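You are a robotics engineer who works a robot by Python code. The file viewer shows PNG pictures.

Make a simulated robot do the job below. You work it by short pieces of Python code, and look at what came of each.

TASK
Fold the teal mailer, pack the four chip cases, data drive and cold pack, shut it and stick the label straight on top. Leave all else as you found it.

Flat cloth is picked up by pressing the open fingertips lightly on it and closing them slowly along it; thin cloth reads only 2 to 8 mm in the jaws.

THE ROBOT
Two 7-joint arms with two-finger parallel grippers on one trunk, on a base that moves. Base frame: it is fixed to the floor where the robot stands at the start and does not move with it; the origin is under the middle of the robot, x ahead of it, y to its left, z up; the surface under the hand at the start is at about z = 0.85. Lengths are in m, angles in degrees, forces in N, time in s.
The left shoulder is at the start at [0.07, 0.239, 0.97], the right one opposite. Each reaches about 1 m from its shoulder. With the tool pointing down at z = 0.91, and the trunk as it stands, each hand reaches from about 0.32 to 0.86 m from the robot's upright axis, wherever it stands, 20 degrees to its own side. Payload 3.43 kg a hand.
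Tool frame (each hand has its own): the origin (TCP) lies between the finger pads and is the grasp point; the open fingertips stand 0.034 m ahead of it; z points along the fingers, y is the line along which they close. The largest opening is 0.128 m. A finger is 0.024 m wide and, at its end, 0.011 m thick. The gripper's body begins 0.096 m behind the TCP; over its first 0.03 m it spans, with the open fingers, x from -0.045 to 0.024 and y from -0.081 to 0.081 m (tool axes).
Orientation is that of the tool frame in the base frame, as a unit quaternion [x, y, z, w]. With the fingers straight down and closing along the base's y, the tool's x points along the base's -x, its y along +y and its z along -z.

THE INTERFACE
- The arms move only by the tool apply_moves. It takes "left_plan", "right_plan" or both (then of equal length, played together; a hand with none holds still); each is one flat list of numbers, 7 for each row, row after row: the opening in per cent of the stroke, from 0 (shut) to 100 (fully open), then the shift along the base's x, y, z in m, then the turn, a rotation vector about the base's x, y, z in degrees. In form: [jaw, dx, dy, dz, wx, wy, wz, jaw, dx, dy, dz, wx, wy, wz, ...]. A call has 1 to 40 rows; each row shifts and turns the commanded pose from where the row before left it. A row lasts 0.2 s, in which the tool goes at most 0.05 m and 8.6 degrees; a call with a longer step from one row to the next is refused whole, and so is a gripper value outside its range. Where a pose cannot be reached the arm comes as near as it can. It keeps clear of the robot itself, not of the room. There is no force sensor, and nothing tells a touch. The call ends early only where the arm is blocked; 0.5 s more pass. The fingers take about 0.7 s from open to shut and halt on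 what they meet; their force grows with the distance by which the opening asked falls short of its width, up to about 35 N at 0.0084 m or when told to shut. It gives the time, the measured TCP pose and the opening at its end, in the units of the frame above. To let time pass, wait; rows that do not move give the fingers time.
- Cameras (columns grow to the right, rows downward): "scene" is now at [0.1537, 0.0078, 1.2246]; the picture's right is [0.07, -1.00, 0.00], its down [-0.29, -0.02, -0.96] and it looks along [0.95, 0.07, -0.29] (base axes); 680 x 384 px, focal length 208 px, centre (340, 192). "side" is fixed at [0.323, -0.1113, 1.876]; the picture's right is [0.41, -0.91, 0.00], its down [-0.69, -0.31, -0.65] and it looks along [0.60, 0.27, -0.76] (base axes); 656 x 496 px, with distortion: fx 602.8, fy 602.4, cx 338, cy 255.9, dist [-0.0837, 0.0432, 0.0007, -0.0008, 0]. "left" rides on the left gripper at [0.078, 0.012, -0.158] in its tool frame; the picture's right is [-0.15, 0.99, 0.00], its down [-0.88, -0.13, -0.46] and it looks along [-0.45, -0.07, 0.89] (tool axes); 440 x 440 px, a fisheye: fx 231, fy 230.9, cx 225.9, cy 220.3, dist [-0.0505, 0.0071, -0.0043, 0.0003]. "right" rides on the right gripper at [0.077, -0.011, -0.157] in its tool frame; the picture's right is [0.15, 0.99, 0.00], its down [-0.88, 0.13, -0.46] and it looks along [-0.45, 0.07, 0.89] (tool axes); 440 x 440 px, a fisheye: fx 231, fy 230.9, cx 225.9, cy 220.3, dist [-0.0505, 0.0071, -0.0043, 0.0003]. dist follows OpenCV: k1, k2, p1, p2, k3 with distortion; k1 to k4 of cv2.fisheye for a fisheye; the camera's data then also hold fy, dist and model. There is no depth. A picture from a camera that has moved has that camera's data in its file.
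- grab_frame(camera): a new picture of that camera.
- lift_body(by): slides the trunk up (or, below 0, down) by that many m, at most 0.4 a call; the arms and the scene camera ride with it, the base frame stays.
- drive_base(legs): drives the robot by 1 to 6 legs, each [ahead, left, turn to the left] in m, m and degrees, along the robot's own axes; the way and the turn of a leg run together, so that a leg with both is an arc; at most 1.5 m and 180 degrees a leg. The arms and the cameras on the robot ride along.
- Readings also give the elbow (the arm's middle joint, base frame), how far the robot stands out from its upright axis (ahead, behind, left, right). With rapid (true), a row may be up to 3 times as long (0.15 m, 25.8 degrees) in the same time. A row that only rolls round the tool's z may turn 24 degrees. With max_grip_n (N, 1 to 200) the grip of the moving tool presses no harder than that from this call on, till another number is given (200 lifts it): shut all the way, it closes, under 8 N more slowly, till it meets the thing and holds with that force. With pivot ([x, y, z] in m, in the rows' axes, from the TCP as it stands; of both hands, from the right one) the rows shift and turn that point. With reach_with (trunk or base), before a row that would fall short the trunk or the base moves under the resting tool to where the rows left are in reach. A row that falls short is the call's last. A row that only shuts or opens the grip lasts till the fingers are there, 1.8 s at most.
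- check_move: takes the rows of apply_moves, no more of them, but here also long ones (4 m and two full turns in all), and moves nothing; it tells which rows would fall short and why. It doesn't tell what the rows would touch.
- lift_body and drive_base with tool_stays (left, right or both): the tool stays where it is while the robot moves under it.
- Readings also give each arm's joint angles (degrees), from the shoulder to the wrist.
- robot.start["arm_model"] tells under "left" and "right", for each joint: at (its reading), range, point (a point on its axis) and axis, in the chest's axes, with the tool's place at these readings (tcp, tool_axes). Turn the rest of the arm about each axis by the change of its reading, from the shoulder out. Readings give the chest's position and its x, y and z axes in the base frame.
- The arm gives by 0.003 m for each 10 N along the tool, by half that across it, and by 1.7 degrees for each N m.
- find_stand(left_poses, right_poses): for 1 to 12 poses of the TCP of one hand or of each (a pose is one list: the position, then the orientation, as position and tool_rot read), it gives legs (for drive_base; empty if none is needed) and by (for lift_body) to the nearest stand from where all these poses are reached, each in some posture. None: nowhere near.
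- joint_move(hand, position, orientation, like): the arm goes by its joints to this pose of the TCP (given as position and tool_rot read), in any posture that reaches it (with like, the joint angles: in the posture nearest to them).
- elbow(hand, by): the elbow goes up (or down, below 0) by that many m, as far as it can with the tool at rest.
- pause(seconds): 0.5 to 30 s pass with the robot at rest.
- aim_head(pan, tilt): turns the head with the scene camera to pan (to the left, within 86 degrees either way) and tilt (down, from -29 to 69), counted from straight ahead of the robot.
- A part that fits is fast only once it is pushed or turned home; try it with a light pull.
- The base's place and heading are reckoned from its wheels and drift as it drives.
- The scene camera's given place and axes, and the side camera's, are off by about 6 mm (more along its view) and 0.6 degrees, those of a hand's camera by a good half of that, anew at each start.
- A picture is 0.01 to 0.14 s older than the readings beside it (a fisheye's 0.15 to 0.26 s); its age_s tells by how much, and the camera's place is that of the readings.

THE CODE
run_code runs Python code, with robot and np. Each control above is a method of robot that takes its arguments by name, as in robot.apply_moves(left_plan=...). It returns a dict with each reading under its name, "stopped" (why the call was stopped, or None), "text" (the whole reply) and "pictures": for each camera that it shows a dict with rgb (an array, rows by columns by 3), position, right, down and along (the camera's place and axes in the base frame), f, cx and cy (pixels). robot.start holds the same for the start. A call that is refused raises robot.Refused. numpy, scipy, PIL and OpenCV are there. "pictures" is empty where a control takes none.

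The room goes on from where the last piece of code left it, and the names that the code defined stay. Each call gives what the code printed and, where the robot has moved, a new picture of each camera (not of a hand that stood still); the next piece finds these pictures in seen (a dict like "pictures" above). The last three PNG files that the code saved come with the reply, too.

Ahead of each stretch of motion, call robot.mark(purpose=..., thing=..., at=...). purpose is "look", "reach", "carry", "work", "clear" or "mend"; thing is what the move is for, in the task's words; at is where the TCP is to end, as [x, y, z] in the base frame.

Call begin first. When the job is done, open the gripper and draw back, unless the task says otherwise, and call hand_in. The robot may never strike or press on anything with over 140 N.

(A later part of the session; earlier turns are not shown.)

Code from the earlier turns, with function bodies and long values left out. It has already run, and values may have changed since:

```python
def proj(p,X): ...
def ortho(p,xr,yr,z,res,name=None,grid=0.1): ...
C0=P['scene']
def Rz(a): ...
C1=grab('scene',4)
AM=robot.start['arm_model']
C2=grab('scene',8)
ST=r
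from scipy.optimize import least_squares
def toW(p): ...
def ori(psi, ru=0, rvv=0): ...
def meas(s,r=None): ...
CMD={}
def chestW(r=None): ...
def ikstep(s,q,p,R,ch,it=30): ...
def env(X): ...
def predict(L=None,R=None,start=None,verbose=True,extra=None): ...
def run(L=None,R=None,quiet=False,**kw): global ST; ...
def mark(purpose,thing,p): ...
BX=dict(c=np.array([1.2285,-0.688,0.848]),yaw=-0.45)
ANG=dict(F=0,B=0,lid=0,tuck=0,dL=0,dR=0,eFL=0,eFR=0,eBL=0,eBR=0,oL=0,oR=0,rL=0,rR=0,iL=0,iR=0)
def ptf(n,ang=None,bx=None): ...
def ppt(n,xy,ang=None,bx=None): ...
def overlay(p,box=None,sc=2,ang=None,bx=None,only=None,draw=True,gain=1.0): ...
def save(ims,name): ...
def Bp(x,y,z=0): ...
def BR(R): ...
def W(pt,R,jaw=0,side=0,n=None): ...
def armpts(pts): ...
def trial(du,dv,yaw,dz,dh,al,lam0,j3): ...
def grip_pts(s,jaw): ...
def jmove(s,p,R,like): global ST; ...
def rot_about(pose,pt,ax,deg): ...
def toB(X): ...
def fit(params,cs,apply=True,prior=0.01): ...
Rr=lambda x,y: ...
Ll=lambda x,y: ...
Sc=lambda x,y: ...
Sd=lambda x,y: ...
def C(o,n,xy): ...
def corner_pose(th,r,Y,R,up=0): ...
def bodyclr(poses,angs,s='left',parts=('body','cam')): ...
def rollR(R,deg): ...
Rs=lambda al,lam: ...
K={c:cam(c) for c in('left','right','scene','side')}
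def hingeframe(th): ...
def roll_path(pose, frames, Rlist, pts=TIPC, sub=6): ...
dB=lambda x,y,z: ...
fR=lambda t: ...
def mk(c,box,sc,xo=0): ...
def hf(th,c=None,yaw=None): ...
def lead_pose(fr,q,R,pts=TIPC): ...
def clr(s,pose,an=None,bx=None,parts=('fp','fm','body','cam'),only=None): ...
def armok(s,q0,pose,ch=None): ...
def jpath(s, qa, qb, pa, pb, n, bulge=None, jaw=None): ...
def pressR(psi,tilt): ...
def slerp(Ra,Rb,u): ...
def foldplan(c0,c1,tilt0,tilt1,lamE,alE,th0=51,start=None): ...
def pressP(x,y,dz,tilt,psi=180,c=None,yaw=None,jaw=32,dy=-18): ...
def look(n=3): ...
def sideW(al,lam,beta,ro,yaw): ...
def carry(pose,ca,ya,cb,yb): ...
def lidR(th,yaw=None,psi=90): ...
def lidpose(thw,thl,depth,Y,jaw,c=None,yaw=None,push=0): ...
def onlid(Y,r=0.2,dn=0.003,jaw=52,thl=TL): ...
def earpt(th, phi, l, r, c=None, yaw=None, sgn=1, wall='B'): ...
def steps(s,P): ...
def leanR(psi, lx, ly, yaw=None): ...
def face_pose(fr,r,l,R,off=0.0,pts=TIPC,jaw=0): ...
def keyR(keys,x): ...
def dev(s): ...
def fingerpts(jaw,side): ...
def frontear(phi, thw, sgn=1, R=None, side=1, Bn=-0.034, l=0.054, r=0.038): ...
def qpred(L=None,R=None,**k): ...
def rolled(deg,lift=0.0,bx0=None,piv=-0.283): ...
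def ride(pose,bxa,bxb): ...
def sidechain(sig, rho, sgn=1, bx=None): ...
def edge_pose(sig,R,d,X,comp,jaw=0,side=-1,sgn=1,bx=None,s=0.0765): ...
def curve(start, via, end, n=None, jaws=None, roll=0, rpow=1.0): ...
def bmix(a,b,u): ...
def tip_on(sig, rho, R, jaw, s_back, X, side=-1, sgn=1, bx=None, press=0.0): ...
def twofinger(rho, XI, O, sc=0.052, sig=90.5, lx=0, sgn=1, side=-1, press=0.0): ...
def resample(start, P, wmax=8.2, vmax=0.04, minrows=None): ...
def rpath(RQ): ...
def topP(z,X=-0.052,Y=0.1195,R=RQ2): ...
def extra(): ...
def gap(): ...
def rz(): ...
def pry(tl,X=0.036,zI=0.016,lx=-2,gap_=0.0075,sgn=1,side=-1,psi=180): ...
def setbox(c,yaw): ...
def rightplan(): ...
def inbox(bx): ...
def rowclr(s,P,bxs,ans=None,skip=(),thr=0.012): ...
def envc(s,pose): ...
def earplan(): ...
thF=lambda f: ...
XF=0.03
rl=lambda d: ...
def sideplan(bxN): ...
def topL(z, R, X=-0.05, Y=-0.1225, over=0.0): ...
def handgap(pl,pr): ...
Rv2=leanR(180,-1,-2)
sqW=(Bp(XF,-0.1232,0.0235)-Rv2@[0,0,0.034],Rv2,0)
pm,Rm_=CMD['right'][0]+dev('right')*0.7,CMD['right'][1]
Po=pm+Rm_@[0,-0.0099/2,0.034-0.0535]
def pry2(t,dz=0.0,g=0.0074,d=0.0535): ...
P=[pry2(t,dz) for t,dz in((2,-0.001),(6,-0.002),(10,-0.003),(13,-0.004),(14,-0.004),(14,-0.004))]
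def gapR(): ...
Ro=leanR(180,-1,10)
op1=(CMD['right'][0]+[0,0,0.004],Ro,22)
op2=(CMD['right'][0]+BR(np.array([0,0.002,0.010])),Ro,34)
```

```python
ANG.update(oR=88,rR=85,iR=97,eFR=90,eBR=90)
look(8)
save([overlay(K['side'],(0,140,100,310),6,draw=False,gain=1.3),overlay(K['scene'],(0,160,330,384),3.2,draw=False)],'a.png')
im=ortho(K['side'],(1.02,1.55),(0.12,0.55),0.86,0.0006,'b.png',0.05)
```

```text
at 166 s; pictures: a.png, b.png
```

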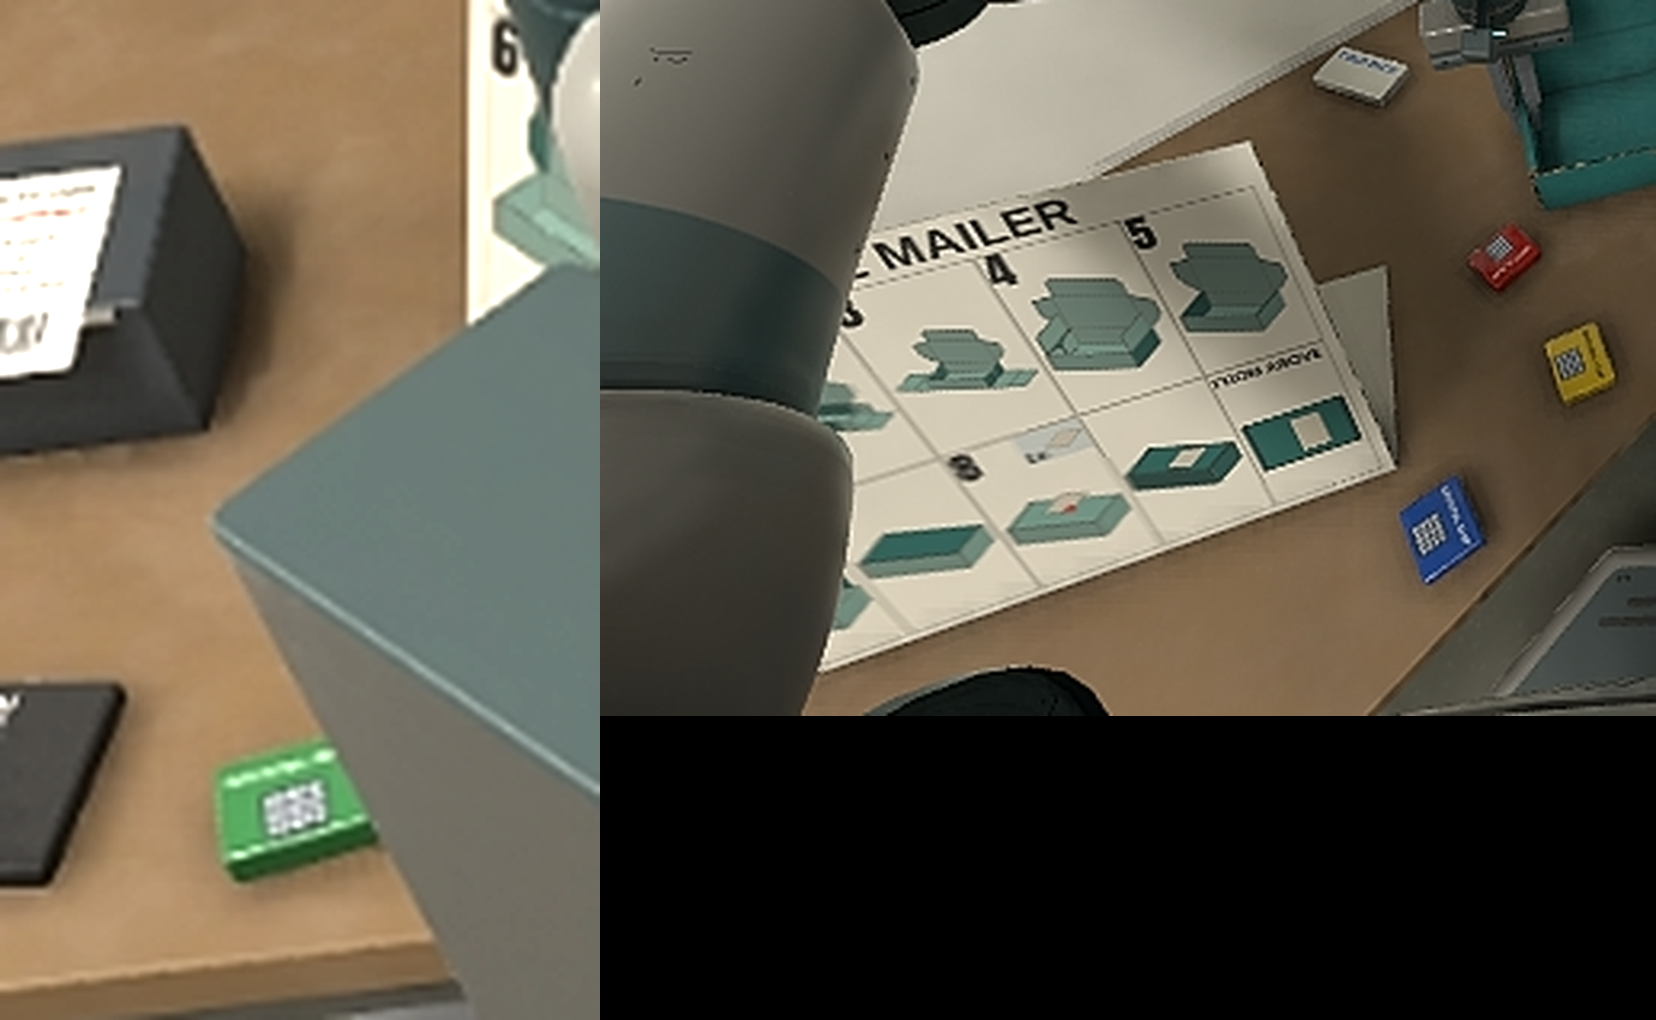

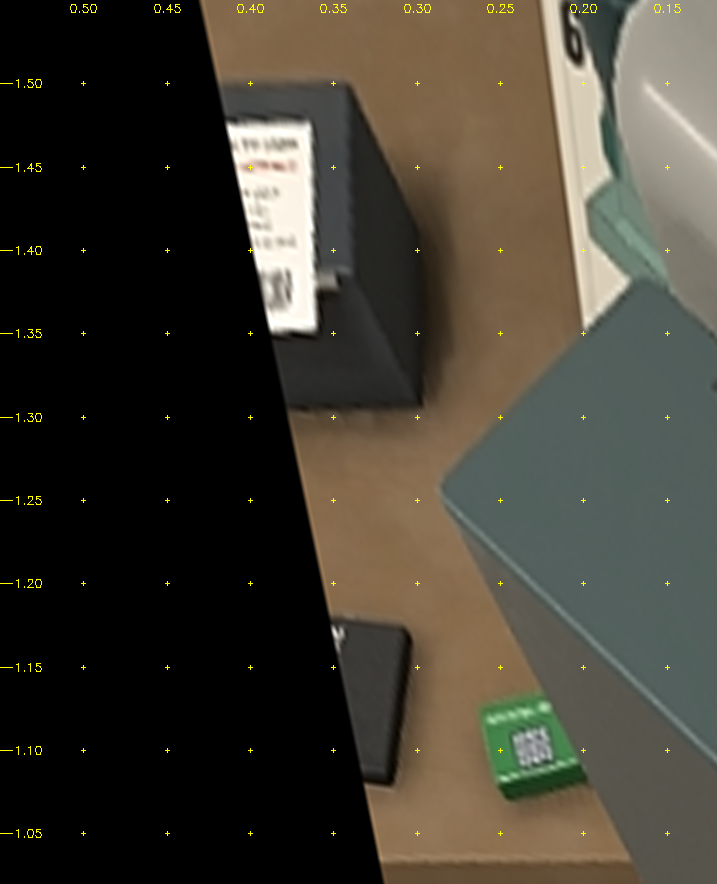

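```python
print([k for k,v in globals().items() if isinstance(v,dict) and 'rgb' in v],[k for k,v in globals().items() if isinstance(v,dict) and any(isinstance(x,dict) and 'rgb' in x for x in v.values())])
p0=toW(robot.start['pictures']['scene'])
save([overlay(p0,(0,150,340,330),4,draw=False)],'a.png')
save([overlay(K['scene'],(70,270,250,350),9,draw=False,gain=1.2)],'b.png')
```

```text
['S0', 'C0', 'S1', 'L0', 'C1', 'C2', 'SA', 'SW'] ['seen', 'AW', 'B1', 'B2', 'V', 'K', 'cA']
at 166 s; pictures: a.png, b.png
```

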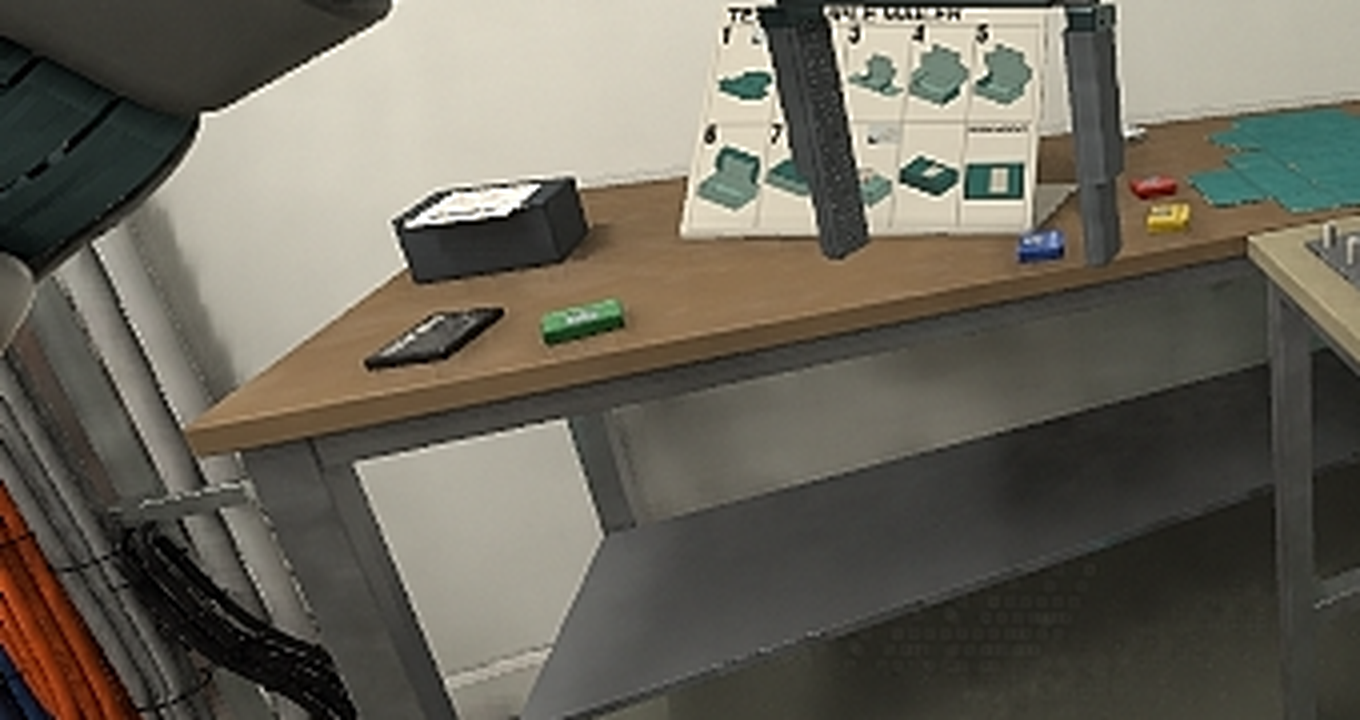

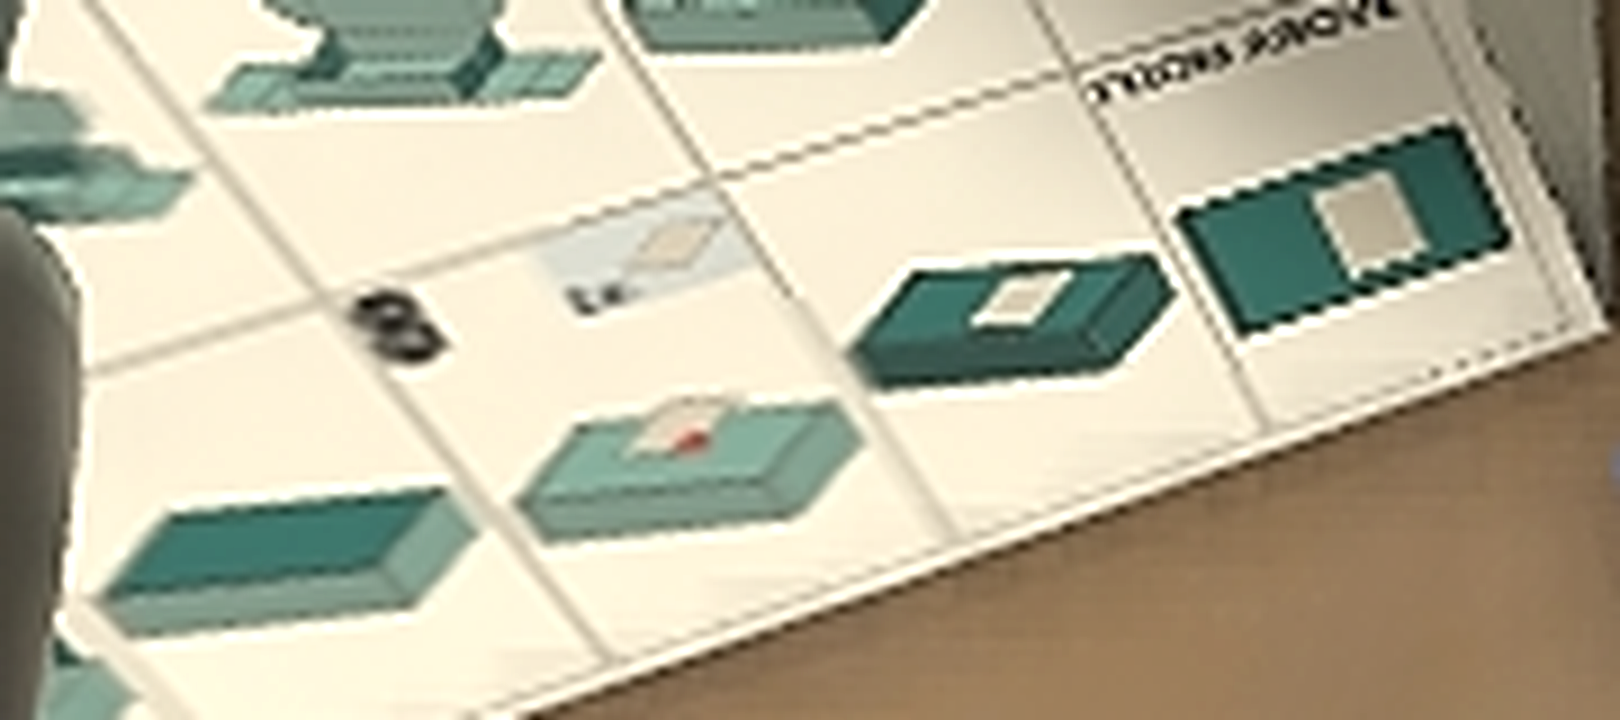

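```python
for n in ['S0','C0','S1','L0','C1','C2','SA','SW']:
    p=globals()[n]; print(n,p['rgb'].shape,np.round(p['position'],3),np.round(p['along'],2))
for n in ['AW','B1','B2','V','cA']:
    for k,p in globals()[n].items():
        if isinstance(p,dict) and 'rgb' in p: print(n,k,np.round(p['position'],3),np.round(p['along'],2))
ims=[ortho(toW(C0),(1.0,1.5),(0.15,0.55),0.858,0.0007,None,0.05),ortho(toW(C1),(1.0,1.5),(0.15,0.55),0.858,0.0007,None,0.05),ortho(toW(C2),(1.0,1.5),(0.15,0.55),0.858,0.0007,None,0.05)]
save(ims,'a.png')
save([overlay(p0,sc=2,draw=False)],'b.png')
```

```text
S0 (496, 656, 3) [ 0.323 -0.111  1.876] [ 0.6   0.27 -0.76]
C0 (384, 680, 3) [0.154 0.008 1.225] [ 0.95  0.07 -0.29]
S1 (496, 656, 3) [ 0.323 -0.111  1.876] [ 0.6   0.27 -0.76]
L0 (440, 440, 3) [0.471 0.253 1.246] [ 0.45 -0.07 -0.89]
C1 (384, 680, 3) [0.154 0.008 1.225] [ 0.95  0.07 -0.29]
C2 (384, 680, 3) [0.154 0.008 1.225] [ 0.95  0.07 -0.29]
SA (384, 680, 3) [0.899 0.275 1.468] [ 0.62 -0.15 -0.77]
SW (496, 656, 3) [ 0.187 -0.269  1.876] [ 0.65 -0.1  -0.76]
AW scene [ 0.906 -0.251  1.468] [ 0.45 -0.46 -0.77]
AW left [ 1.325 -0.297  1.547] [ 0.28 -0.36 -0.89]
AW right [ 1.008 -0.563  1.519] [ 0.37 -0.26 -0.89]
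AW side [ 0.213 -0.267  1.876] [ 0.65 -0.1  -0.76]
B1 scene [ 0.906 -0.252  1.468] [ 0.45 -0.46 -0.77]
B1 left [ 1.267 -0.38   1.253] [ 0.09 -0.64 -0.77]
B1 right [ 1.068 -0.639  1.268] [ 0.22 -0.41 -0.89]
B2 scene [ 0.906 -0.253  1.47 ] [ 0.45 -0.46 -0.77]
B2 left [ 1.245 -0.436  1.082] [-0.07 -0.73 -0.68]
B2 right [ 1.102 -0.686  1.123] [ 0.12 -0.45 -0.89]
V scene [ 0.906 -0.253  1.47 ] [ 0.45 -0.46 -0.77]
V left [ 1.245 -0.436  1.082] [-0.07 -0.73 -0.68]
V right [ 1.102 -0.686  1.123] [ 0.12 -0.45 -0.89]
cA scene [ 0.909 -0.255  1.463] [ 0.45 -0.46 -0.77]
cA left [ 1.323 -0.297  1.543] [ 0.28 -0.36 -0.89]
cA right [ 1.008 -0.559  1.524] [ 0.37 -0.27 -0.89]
at 166 s; pictures: a.png, b.png
```

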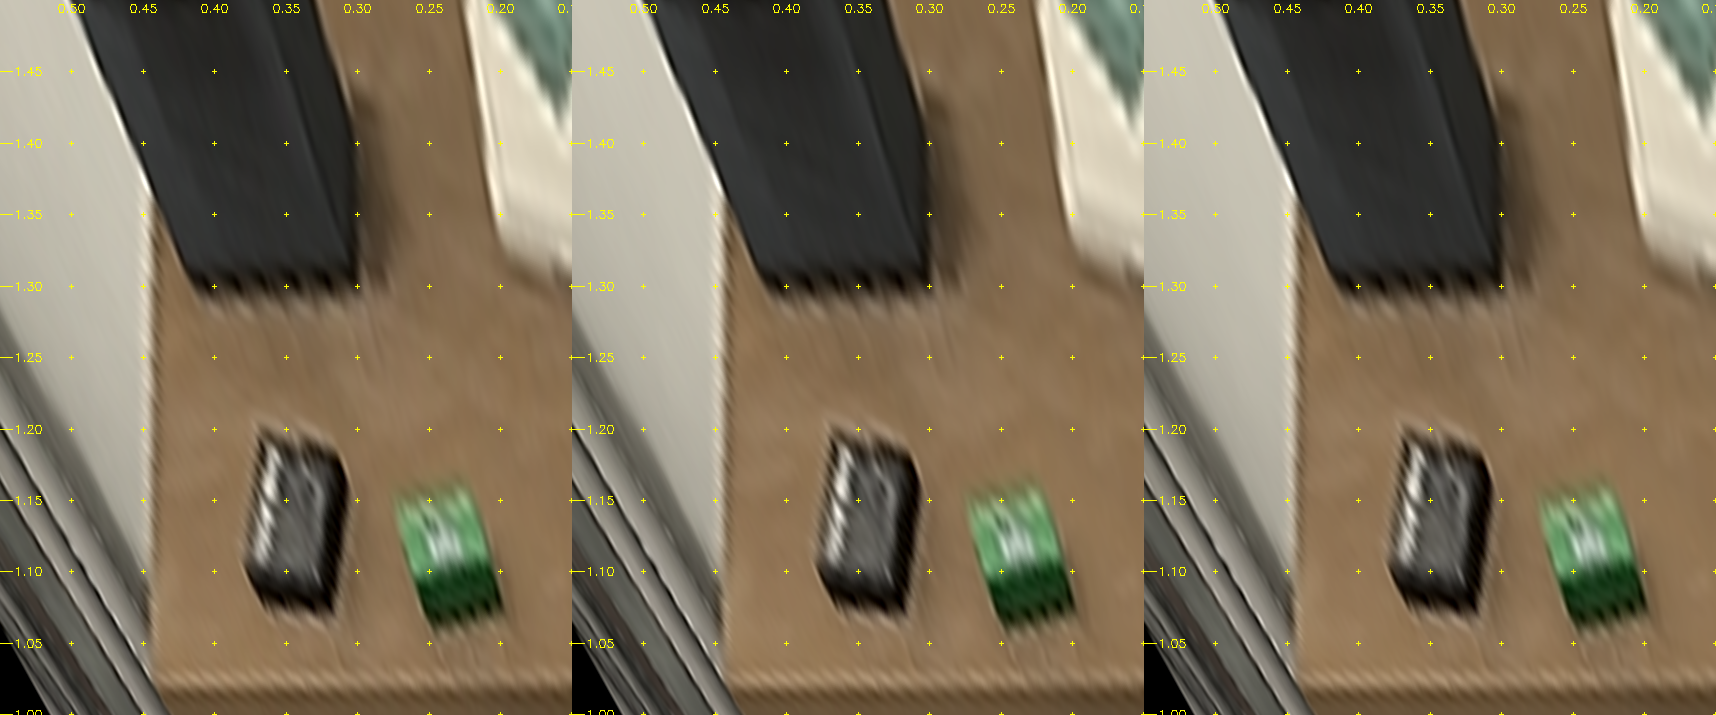

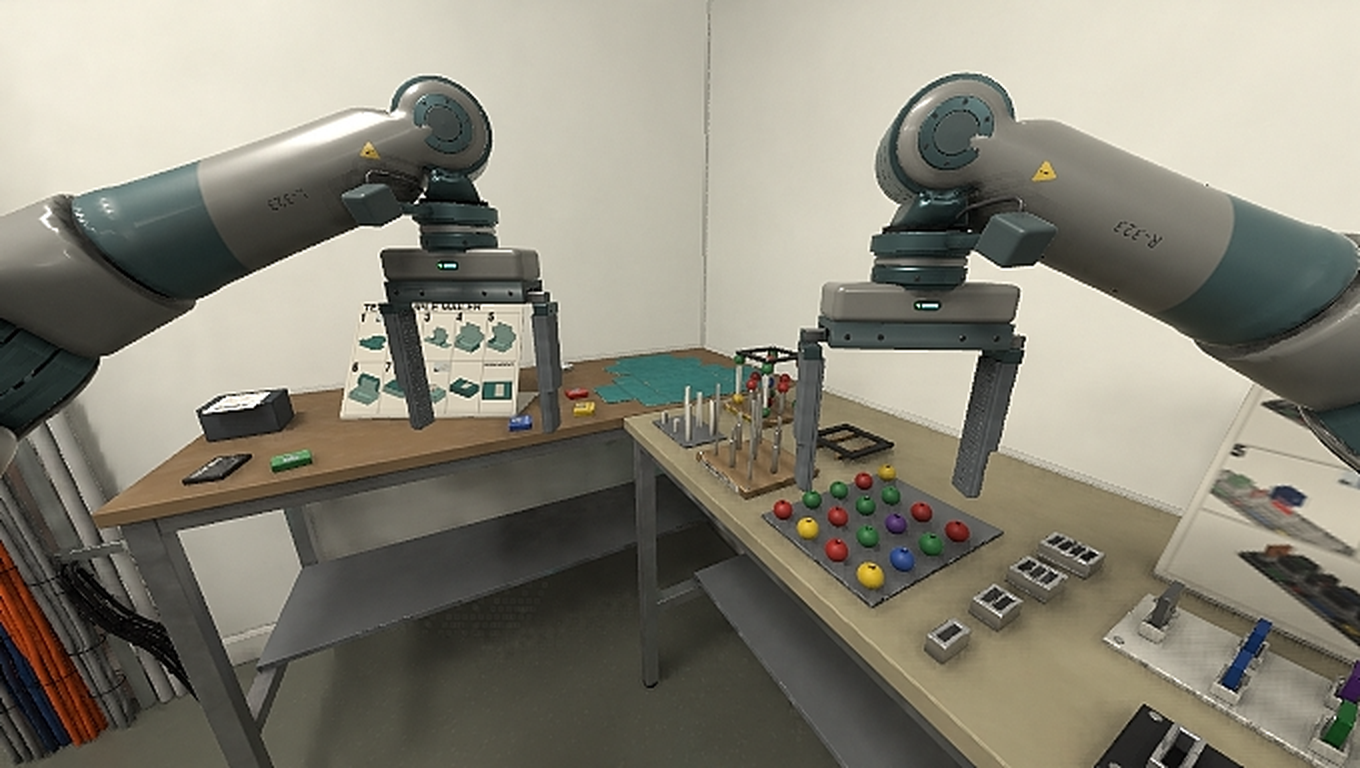

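```python
ch0=chestW(); print(ch0, [l for l in ST['text'].split('\n') if 'stand' in l or 'base' in l])
B0=np.array([0.814,-0.159,0]); H0=-43.8
def chest_at(x,y,h,dz=0):
    Q=Rz(np.radians(h-H0)); return (np.array([x,y,dz])+Q@(ch0[0]-B0),Q@ch0[1])
def hz(az,el,roll=0):
    # tool pointing at azimuth az, elevation el (down positive), fingers closing in the vertical plane; camera to the left of the pointing direction (roll=0) or right (180)
    a,e=np.radians(az),np.radians(el); z=np.array([np.cos(a)*np.cos(e),np.sin(a)*np.cos(e),-np.sin(e)]); x=np.array([-np.sin(a),np.cos(a),0.])
    return np.stack([x,np.cross(z,x),z],1)@Rz(np.radians(roll))
def flap_pose(sgn,phi,alpha,tilt=25,a=0.118,w=0.042,psi=1,thB=86):
    # pinch on a dust flap; alpha = lid angle from closed
    an=dict(ANG,B=thB,lid=180-thB-alpha); n='dL' if sgn>0 else 'dR'; an[n]=phi; R_,t_=ptf(n,an)
    ea=R_@[1.,0,0]; ew=R_@[0,sgn,0]; t=np.radians(tilt); z=-(ea*np.cos(t)+ew*np.sin(t)); x=psi*(ew*np.cos(t)-ea*np.sin(t)); R=np.stack([x,np.cross(z,x),z],1)
    return (ppt(n,(0.1565+a,sgn*(0.1175+w)),an)-z*0.022,R,0)
TG={'left':[('green',W([1.105,0.228,0.853],ori(194))),('drive',W([1.13,0.34,0.852],ori(172))),('red',W([1.255,-0.348,0.853],ori(180))),('cold',W([1.575,-0.367,0.853],ori(205))),
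 ('pl1',W(Bp(0.028,-0.006,0.004),leanR(180,0,0))),('pl2',W(Bp(0,-0.04,0.025),leanR(180,0,0))),('flap0',flap_pose(1,0,94)),('flap1',flap_pose(1,95,94)),('flap2',flap_pose(1,95,50)),
 ('lab',W([1.29,0.36,0.925],hz(0,8))),('labR',W([1.29,0.36,0.925],hz(0,8,180))),('labP',W(Bp(-0.045,0,0.095),hz(-29,15))),('labPR',W(Bp(-0.045,0,0.095),hz(-29,15,180)))],
 'right':[('yellow',W([1.123,-0.334,0.853],ori(160))),('blue',W([1.103,-0.18,0.853],ori(172))),('pl',W(Bp(0.032,-0.072,0.004),leanR(180,0,0))),('flap0',flap_pose(-1,0,94)),('flap1',flap_pose(-1,95,94)),('flap2',flap_pose(-1,95,50))]}
def bestq(s,pose,ch,seeds):
    b=None
    for q0 in seeds:
        q,e,cc,m=armok(s,q0,pose,ch)
        if e<1.5e-3:
            sc=min(m/20,min(cc.values())/0.06,1.0)
            if b is None or sc>b[0]+0.05: b=(sc,q,m,min(cc.values()))
    return b
SE={'left':[np.array(x,float) for x in([88,33,-105,100,-95,74,-98],[88,60,-105,110,-95,74,0],[80,30,-90,100,0,40,0],[80,30,-90,100,-60,-50,90])],'right':[np.array(x,float) for x in([84,15,-100,78,-100,84,-129],[84,30,-100,100,-100,74,-30])]}
for st_ in ((0.814,-0.159,-43.8),(0.814,-0.159,-25),(0.81,-0.15,-12),(0.78,-0.17,-20)):
    ch=chest_at(*st_); print(st_)
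    for s in TG:
        o=[]
        for n,ps in TG[s]:
            b=bestq(s,ps,ch,SE[s]); o.append(n+(': -' if b is None else ': m%d c%.2f q4=%d'%(b[2],b[3],b[1][3])))
        print('  ',s,' | '.join(o))
```

```text
(array([ 0.8136, -0.1586,  1.2704]), array([[ 0.7238,  0.6901,  0.0039],
       [-0.6901,  0.7238, -0.003 ],
       [-0.0049, -0.0006,  1.    ]])) ['stands out: [0.722, 0.299, 0.526, 0.395]']
(0.814, -0.159, -43.8)
   left green: - | drive: m5 c0.31 q4=126 | red: m18 c0.02 q4=125 | cold: m43 c0.05 q4=71 | pl1: m38 c0.06 q4=80 | pl2: m34 c0.07 q4=82 | flap0: m30 c0.11 q4=88 | flap1: m32 c0.16 q4=109 | flap2: m4 c0.09 q4=134 | lab: m8 c0.32 q4=110 | labR: m0 c0.32 q4=110 | labP: m2 c0.05 q4=118 | labPR: m0 c0.05 q4=118
   right yellow: m24 c0.09 q4=118 | blue: m4 c0.14 q4=114 | pl: m35 c0.12 q4=73 | flap0: m29 c0.12 q4=48 | flap1: m35 c0.19 q4=96 | flap2: -
(0.814, -0.159, -25)
   left green: - | drive: m11 c0.31 q4=132 | red: m33 c0.01 q4=110 | cold: m31 c0.05 q4=43 | pl1: m11 c0.03 q4=55 | pl2: m8 c0.04 q4=59 | flap0: m39 c0.11 q4=66 | flap1: m31 c0.16 q4=92 | flap2: m13 c0.10 q4=122 | lab: m8 c0.33 q4=118 | labR: m0 c0.33 q4=118 | labP: m0 c0.05 q4=107 | labPR: m17 c0.03 q4=107
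   right yellow: m13 c0.12 q4=130 | blue: m18 c0.13 q4=123 | pl: m38 c0.14 q4=93 | flap0: - | flap1: m31 c0.14 q4=112 | flap2: -
(0.81, -0.15, -12)
   left green: - | drive: m10 c0.31 q4=133 | red: m23 c0.01 q4=98 | cold: - | pl1: - | pl2: - | flap0: m15 c0.11 q4=40 | flap1: m14 c0.15 q4=77 | flap2: m3 c0.11 q4=112 | lab: m14 c0.33 q4=122 | labR: m21 c0.33 q4=122 | labP: m10 c0.01 q4=98 | labPR: m8 c0.05 q4=98
   right yellow: m4 c0.15 q4=139 | blue: m12 c0.12 q4=131 | pl: m40 c0.15 q4=102 | flap0: - | flap1: m22 c0.13 q4=121 | flap2: -
(0.78, -0.17, -20)
   left green: - | drive: m14 c0.31 q4=128 | red: m36 c0.01 q4=104 | cold: - | pl1: m4 c0.04 q4=43 | pl2: m3 c0.06 q4=49 | flap0: m30 c0.11 q4=51 | flap1: m27 c0.15 q4=84 | flap2: m10 c0.11 q4=118 | lab: m9 c0.33 q4=117 | labR: m0 c0.33 q4=117 | labP: m0 c0.05 q4=105 | labPR: m17 c0.05 q4=105
   right yellow: m15 c0.12 q4=128 | blue: m21 c0.13 q4=120 | pl: m38 c0.14 q4=92 | flap0: - | flap1: m32 c0.13 q4=111 | flap2: -
at 166 s; pictures: none, as the robot has not moved
```

```python
save([overlay(K['scene'],(262,220,332,300),10,draw=False,gain=1.3),overlay(K['scene'],(240,300,290,352),10,draw=False,gain=1.3),overlay(K['left'],(205,10,305,95),6,draw=False,gain=1.3)],'a.png')
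save([overlay(K['scene'],(215,168,260,198),16,draw=False,gain=1.1),overlay(K['side'],(272,95,326,138),14,draw=False,gain=1.1)],'b.png')
```

```text
at 166 s; pictures: a.png, b.png
```

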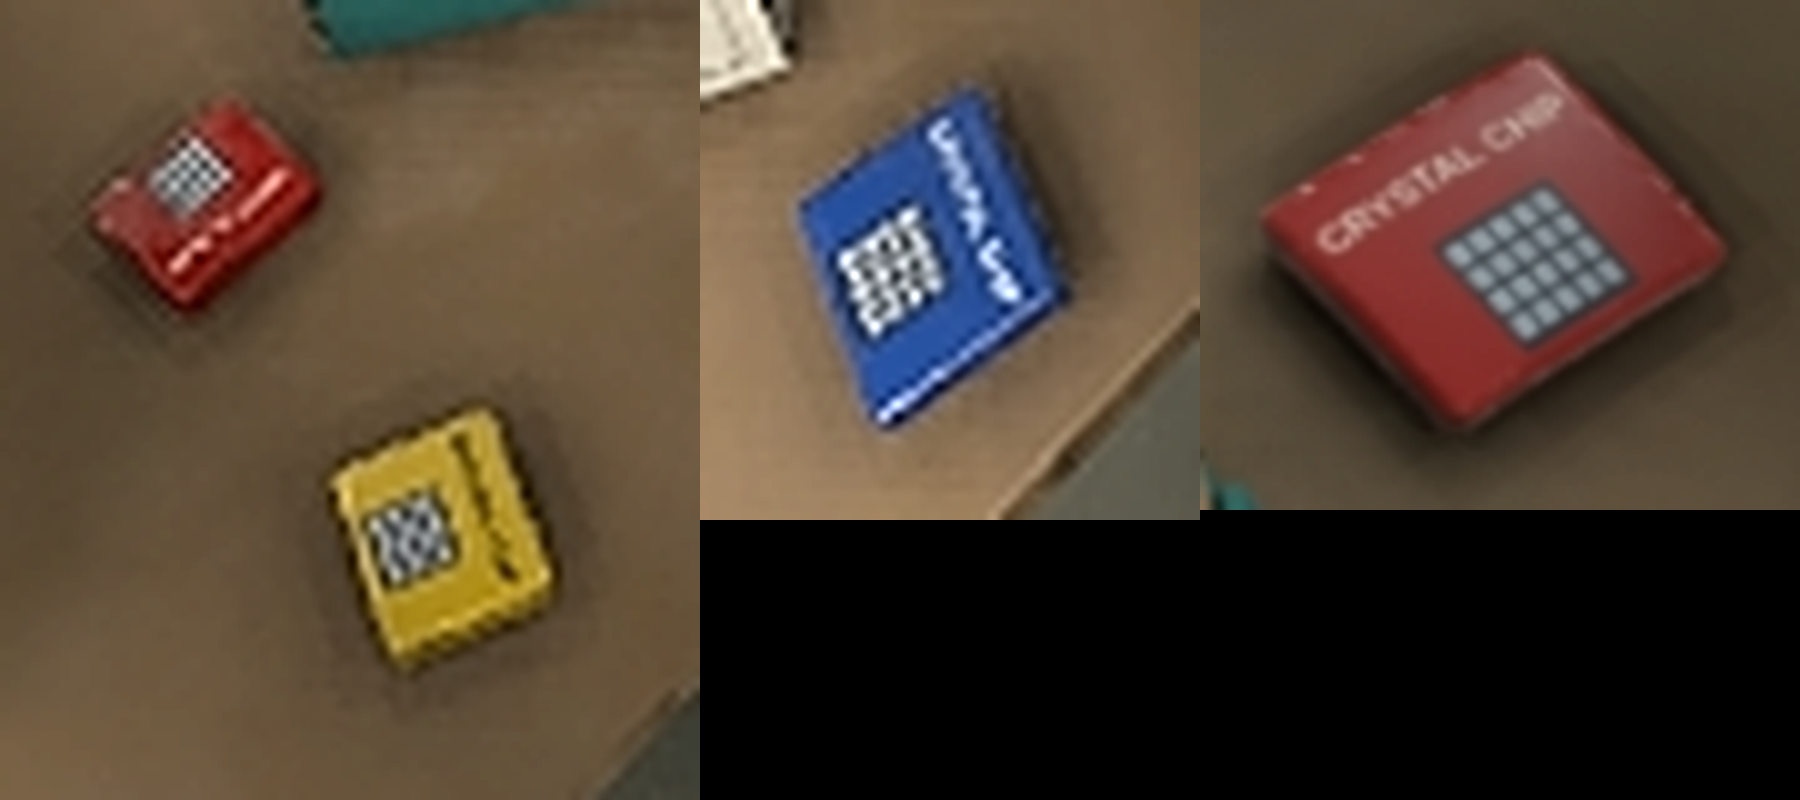

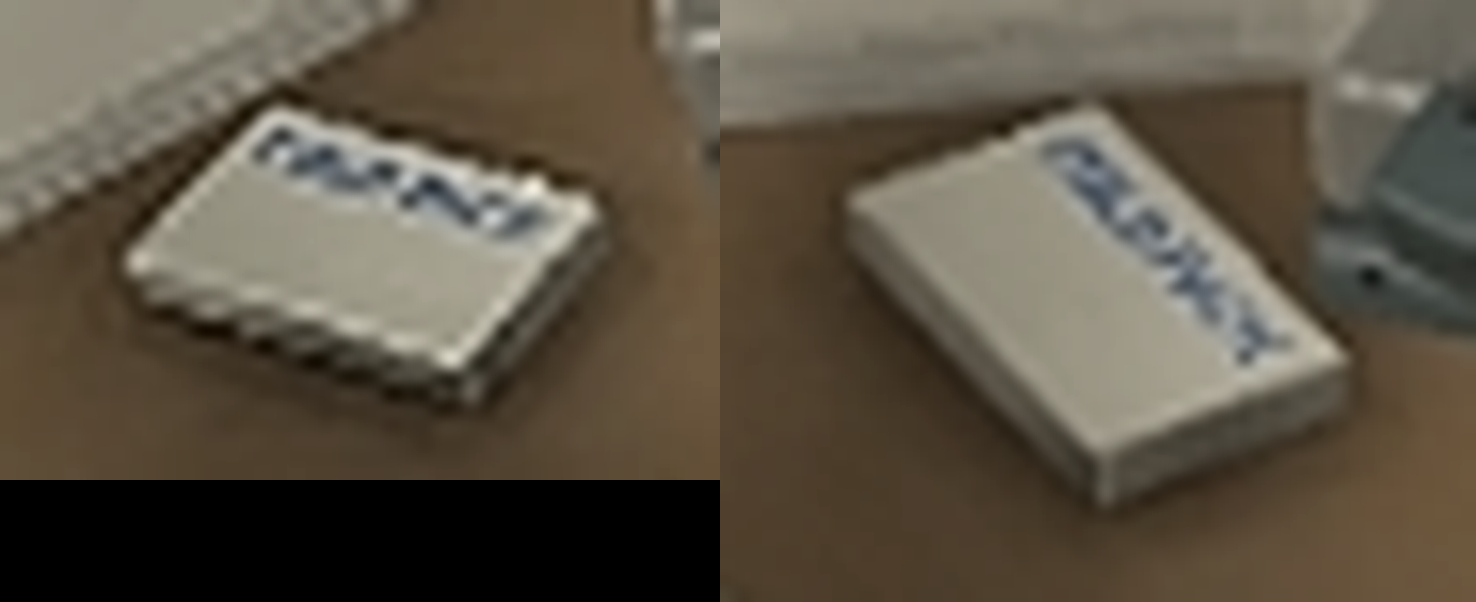

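```python
IT={}
def ibox(it,sx,sy,sz):
    return np.array([it['c'][0],it['c'][1],it.get('z0',0.848)])+Rz(np.radians(it['yaw']))@[sx*it['d'][0]/2,sy*it['d'][1]/2,sz*it['d'][2]]
def ifit(name,it,obs,free=(0,1,2,3,4,5)):
    x0=np.r_[it['c'],it['yaw'],it['d']]
    def mk_(x):
        y=x0.copy(); y[list(free)]=x; return dict(it,c=y[:2],yaw=y[2],d=y[3:])
    # match each clicked point to the nearest model corner of its level
    def f(x,M): 
        t=mk_(x); return np.concatenate([proj(p,ibox(t,*m))-uv for ((p,uv),lv),m in zip(obs,M)])
    x=x0[list(free)]
    for k in range(2):
        t=mk_(x); M=[min([(a,b,lv) for a in(-1,1) for b in(-1,1)],key=lambda m:np.linalg.norm(proj(p,ibox(t,*m))-uv)) for (p,uv),lv in obs]
        s=least_squares(f,x,args=(M,),x_scale=np.array([.001,.001,1,.001,.001,.001])[list(free)]); x=s.x
    IT[name]=mk_(x); print(name,'c',IT[name]['c'].round(4),'yaw %.1f'%IT[name]['yaw'],'d',IT[name]['d'].round(4),'res',s.fun.round(1)); return IT[name]
s1_=mk('scene',(262,220),10); s2_=mk('scene',(240,300),10,700); l_=mk('left',(205,10),6,1200); s3_=mk('scene',(215,168),16); d_=mk('side',(272,95),14,720)
ifit('red',dict(c=[1.255,-0.348],yaw=90,d=[0.055,0.046,0.018]),[(s1_(226,90),1),(s1_(88,208),1),(s1_(178,298),1),(s1_(318,172),1),(s1_(186,320),0),(s1_(325,194),0),(l_(1538,44),1),(l_(1256,213),1),(l_(1458,428),1),(l_(1733,249),1)])
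ifit('yellow',dict(c=[1.123,-0.334],yaw=-20,d=[0.055,0.046,0.018]),[(s1_(485,402),1),(s1_(326,474),1),(s1_(390,652),1),(s1_(556,578),1),(s1_(402,676),0),(s1_(558,600),0)])
ifit('blue',dict(c=[1.103,-0.18],yaw=-8,d=[0.055,0.046,0.018]),[(s2_(970,82),1),(s2_(793,205),1),(s2_(868,425),1),(s2_(1058,285),1),(s2_(890,436),0),(s2_(1076,300),0)])
ifit('cold',dict(c=[1.575,-0.367],yaw=25,d=[0.095,0.058,0.025]),[(s3_(278,100),1),(s3_(120,260),1),(s3_(462,366),1),(s3_(606,205),1),(s3_(466,410),0),(d_(1088,94),1),(d_(842,198),1),(d_(1102,455),1),(d_(1352,352),1),(d_(1104,512),0),(d_(1348,408),0),(d_(848,250),0)])
r_=mk('right',(0,0),1)
```

```text
red c [ 1.2572 -0.3471] yaw 91.9 d [0.0554 0.0466 0.0147] res [ 0.  -0.  -0.2 -0.4 -0.2  0.  -0.1  0.5  0.1 -0.2  0.   0.4 -0.1 -0.1
 -0.1  0.4 -0.  -0.3  0.2  0. ]
yellow c [ 1.1204 -0.3319] yaw -20.0 d [0.0548 0.0477 0.021 ] res [-0.   0.   0.2 -0.1 -0.   0.2 -0.2 -0.2 -0.1  0.   0.2 -0. ]
blue c [ 1.1003 -0.1763] yaw -10.9 d [0.0541 0.0476 0.0185] res [ 0.2  0.  -0.4  0.   0.   0.1  0.   0.3  0.2 -0.4 -0.  -0.2]
cold c [ 1.5836 -0.3691] yaw 24.4 d [0.0993 0.0576 0.0136] res [-0.4  0.2 -0.1  0.1 -0.1  0.2 -0.1 -0.3  1.  -0.3  0.3  0.5  0.1 -0.3
 -0.4 -0.2 -0.1  0.1 -0.3 -0.2  0.3  0.1 -0.  -0. ]
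at 166 s; pictures: none, as the robot has not moved
```

```python
def track(s,P,q0,ch=None):
    q=np.array(q0,float); ch=ch or chestW(); rng=np.array(AM[s]['range']); em=0; mm=999; cm=9; Q=[]
    for p,R,j in P:
        q,e,pts=ikstep(s,q,p,R,ch,60); em=max(em,e); mm=min(mm,np.minimum(q-rng[:,0],rng[:,1]-q).min()); ap,ar=armpts(pts); cm=min(cm,min((v-ar).min() for v in env(ap).values())); Q.append(q.copy())
    return em,mm,cm,Q
print(AM['left']['range'])
def flap_path(sgn,tilt,psi,aend=52,th=86):
    return [flap_pose(sgn,f,94,tilt,psi=psi) for f in np.linspace(0,95,9)]+[flap_pose(sgn,95,a,tilt,psi=psi) for a in np.linspace(94,aend,7)[1:]]
for yaw in(-29.3,-38):
  with inbox(dict(BX,yaw=yaw)):
    for s,sgn in(('left',1),('right',-1)):
        for tilt in(10,25):
            for psi in(1,-1):
                em,mm,cm,Q=track(s,flap_path(sgn,tilt,psi),ST[s+'_joint angles'])
                print(yaw,s,tilt,psi,'err %.3f marg %d clr %.3f'%(em,mm,cm),Q[0].round(),Q[-1].round())
```

```text
[[-66.0, 170.0], [-23.0, 147.0], [-147.0, 147.0], [2.0, 144.0], [-164.0, 164.0], [-115.0, 115.0], [-172.0, 172.0]]
-29.3 left 10 1 err 0.128 marg 0 clr 0.062 [ 113.   41. -120.  108.  -90.   62. -172.] [  90.   27. -111.  134. -144.  104.  -51.]
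-29.3 left 10 -1 err 0.000 marg 9 clr 0.098 [ 98.  39. -98.  85. -75.  80. -30.] [ 101.   22. -124.  134. -140.   95.  140.]
-29.3 left 25 1 err 0.118 marg 0 clr 0.049 [ 125.   36. -147.  114.  -92.   23. -172.] [  91.   19. -124.  135. -156.  115.  -39.]
-29.3 left 25 -1 err 0.000 marg 1 clr 0.059 [ 94.  46. -95.  88. -70.  70. -36.] [  93.   17. -126.  135. -154.  114.  144.]
-29.3 right 10 1 err 0.196 marg 0 clr 0.150 [ 122.   13. -147.  106. -105.   23. -172.] [  89.   33. -108.  128. -152.   75.  -80.]
-29.3 right 10 -1 err 0.000 marg 12 clr 0.143 [ 91.  14. -87.  52. -81.  93. -66.] [  85.   34. -103.  128. -152.   77.   96.]
-29.3 right 25 1 err 0.197 marg 0 clr 0.143 [ 120.   19. -147.  105. -109.    9. -172.] [ 112.    7. -147.  130. -164.   78.  -31.]
-29.3 right 25 -1 err 0.027 marg 0 clr 0.118 [ 88.  18. -82.  48. -71.  90. -72.] [ 112.    7. -147.  130. -164.   78.  149.]
-38 left 10 1 err 0.151 marg 0 clr 0.040 [ 125.   25. -147.  111.  -94.   32. -172.] [  86.   34. -105.  135. -150.   97.  -66.]
-38 left 10 -1 err 0.000 marg 9 clr 0.075 [ 97.  34. -98.  77. -74.  83. -43.] [ 100.   29. -123.  135. -147.   89.  128.]
-38 left 25 1 err 0.156 marg 0 clr 0.042 [ 124.   33. -147.  112.  -99.   20. -172.] [  95.   23. -129.  136. -164.  104.  -44.]
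-38 left 25 -1 err 0.000 marg 0 clr 0.042 [ 93.  40. -94.  78. -66.  74. -50.] [  95.   23. -129.  136. -164.  104.  136.]
-38 right 10 1 err 0.181 marg 0 clr 0.140 [ 124.   15. -147.  107.  -97.   25. -172.] [  82.   30. -100.  129. -152.   90.  -77.]
-38 right 10 -1 err 0.000 marg 13 clr 0.155 [ 91.  20. -86.  63. -81.  91. -52.] [  88.   29. -107.  129. -151.   87.  109.]
-38 right 25 1 err 0.171 marg 0 clr 0.139 [ 121.   22. -147.  107. -102.   12. -172.] [ 104.   12. -139.  132. -164.   91.  -36.]
-38 right 25 -1 err 0.000 marg 0 clr 0.127 [ 87.  26. -82.  63. -72.  85. -58.] [ 104.   12. -139.  132. -164.   91.  144.]
at 166 s; pictures: none, as the robot has not moved
```

```python
ANG.update(oR=88,rR=88,iR=94,F=85,B=86)
save([overlay(K['left'],(0,60,280,330),3.2,gain=1.7,only=['base','F','B','oL','oR','iR','iL']),overlay(K['right'],(190,40,440,330),3.2,gain=1.7,only=['base','F','B','oL','oR','iR','iL'])],'a.png')
save([overlay(K['scene'],(270,150,380,235),8,gain=1.4,only=['base','F','B','oL','oR']),overlay(K['side'],(320,130,460,225),6.5,gain=1.4,only=['base','F','B','oL','oR'])],'b.png')
```

```text
at 166 s; pictures: a.png, b.png
```

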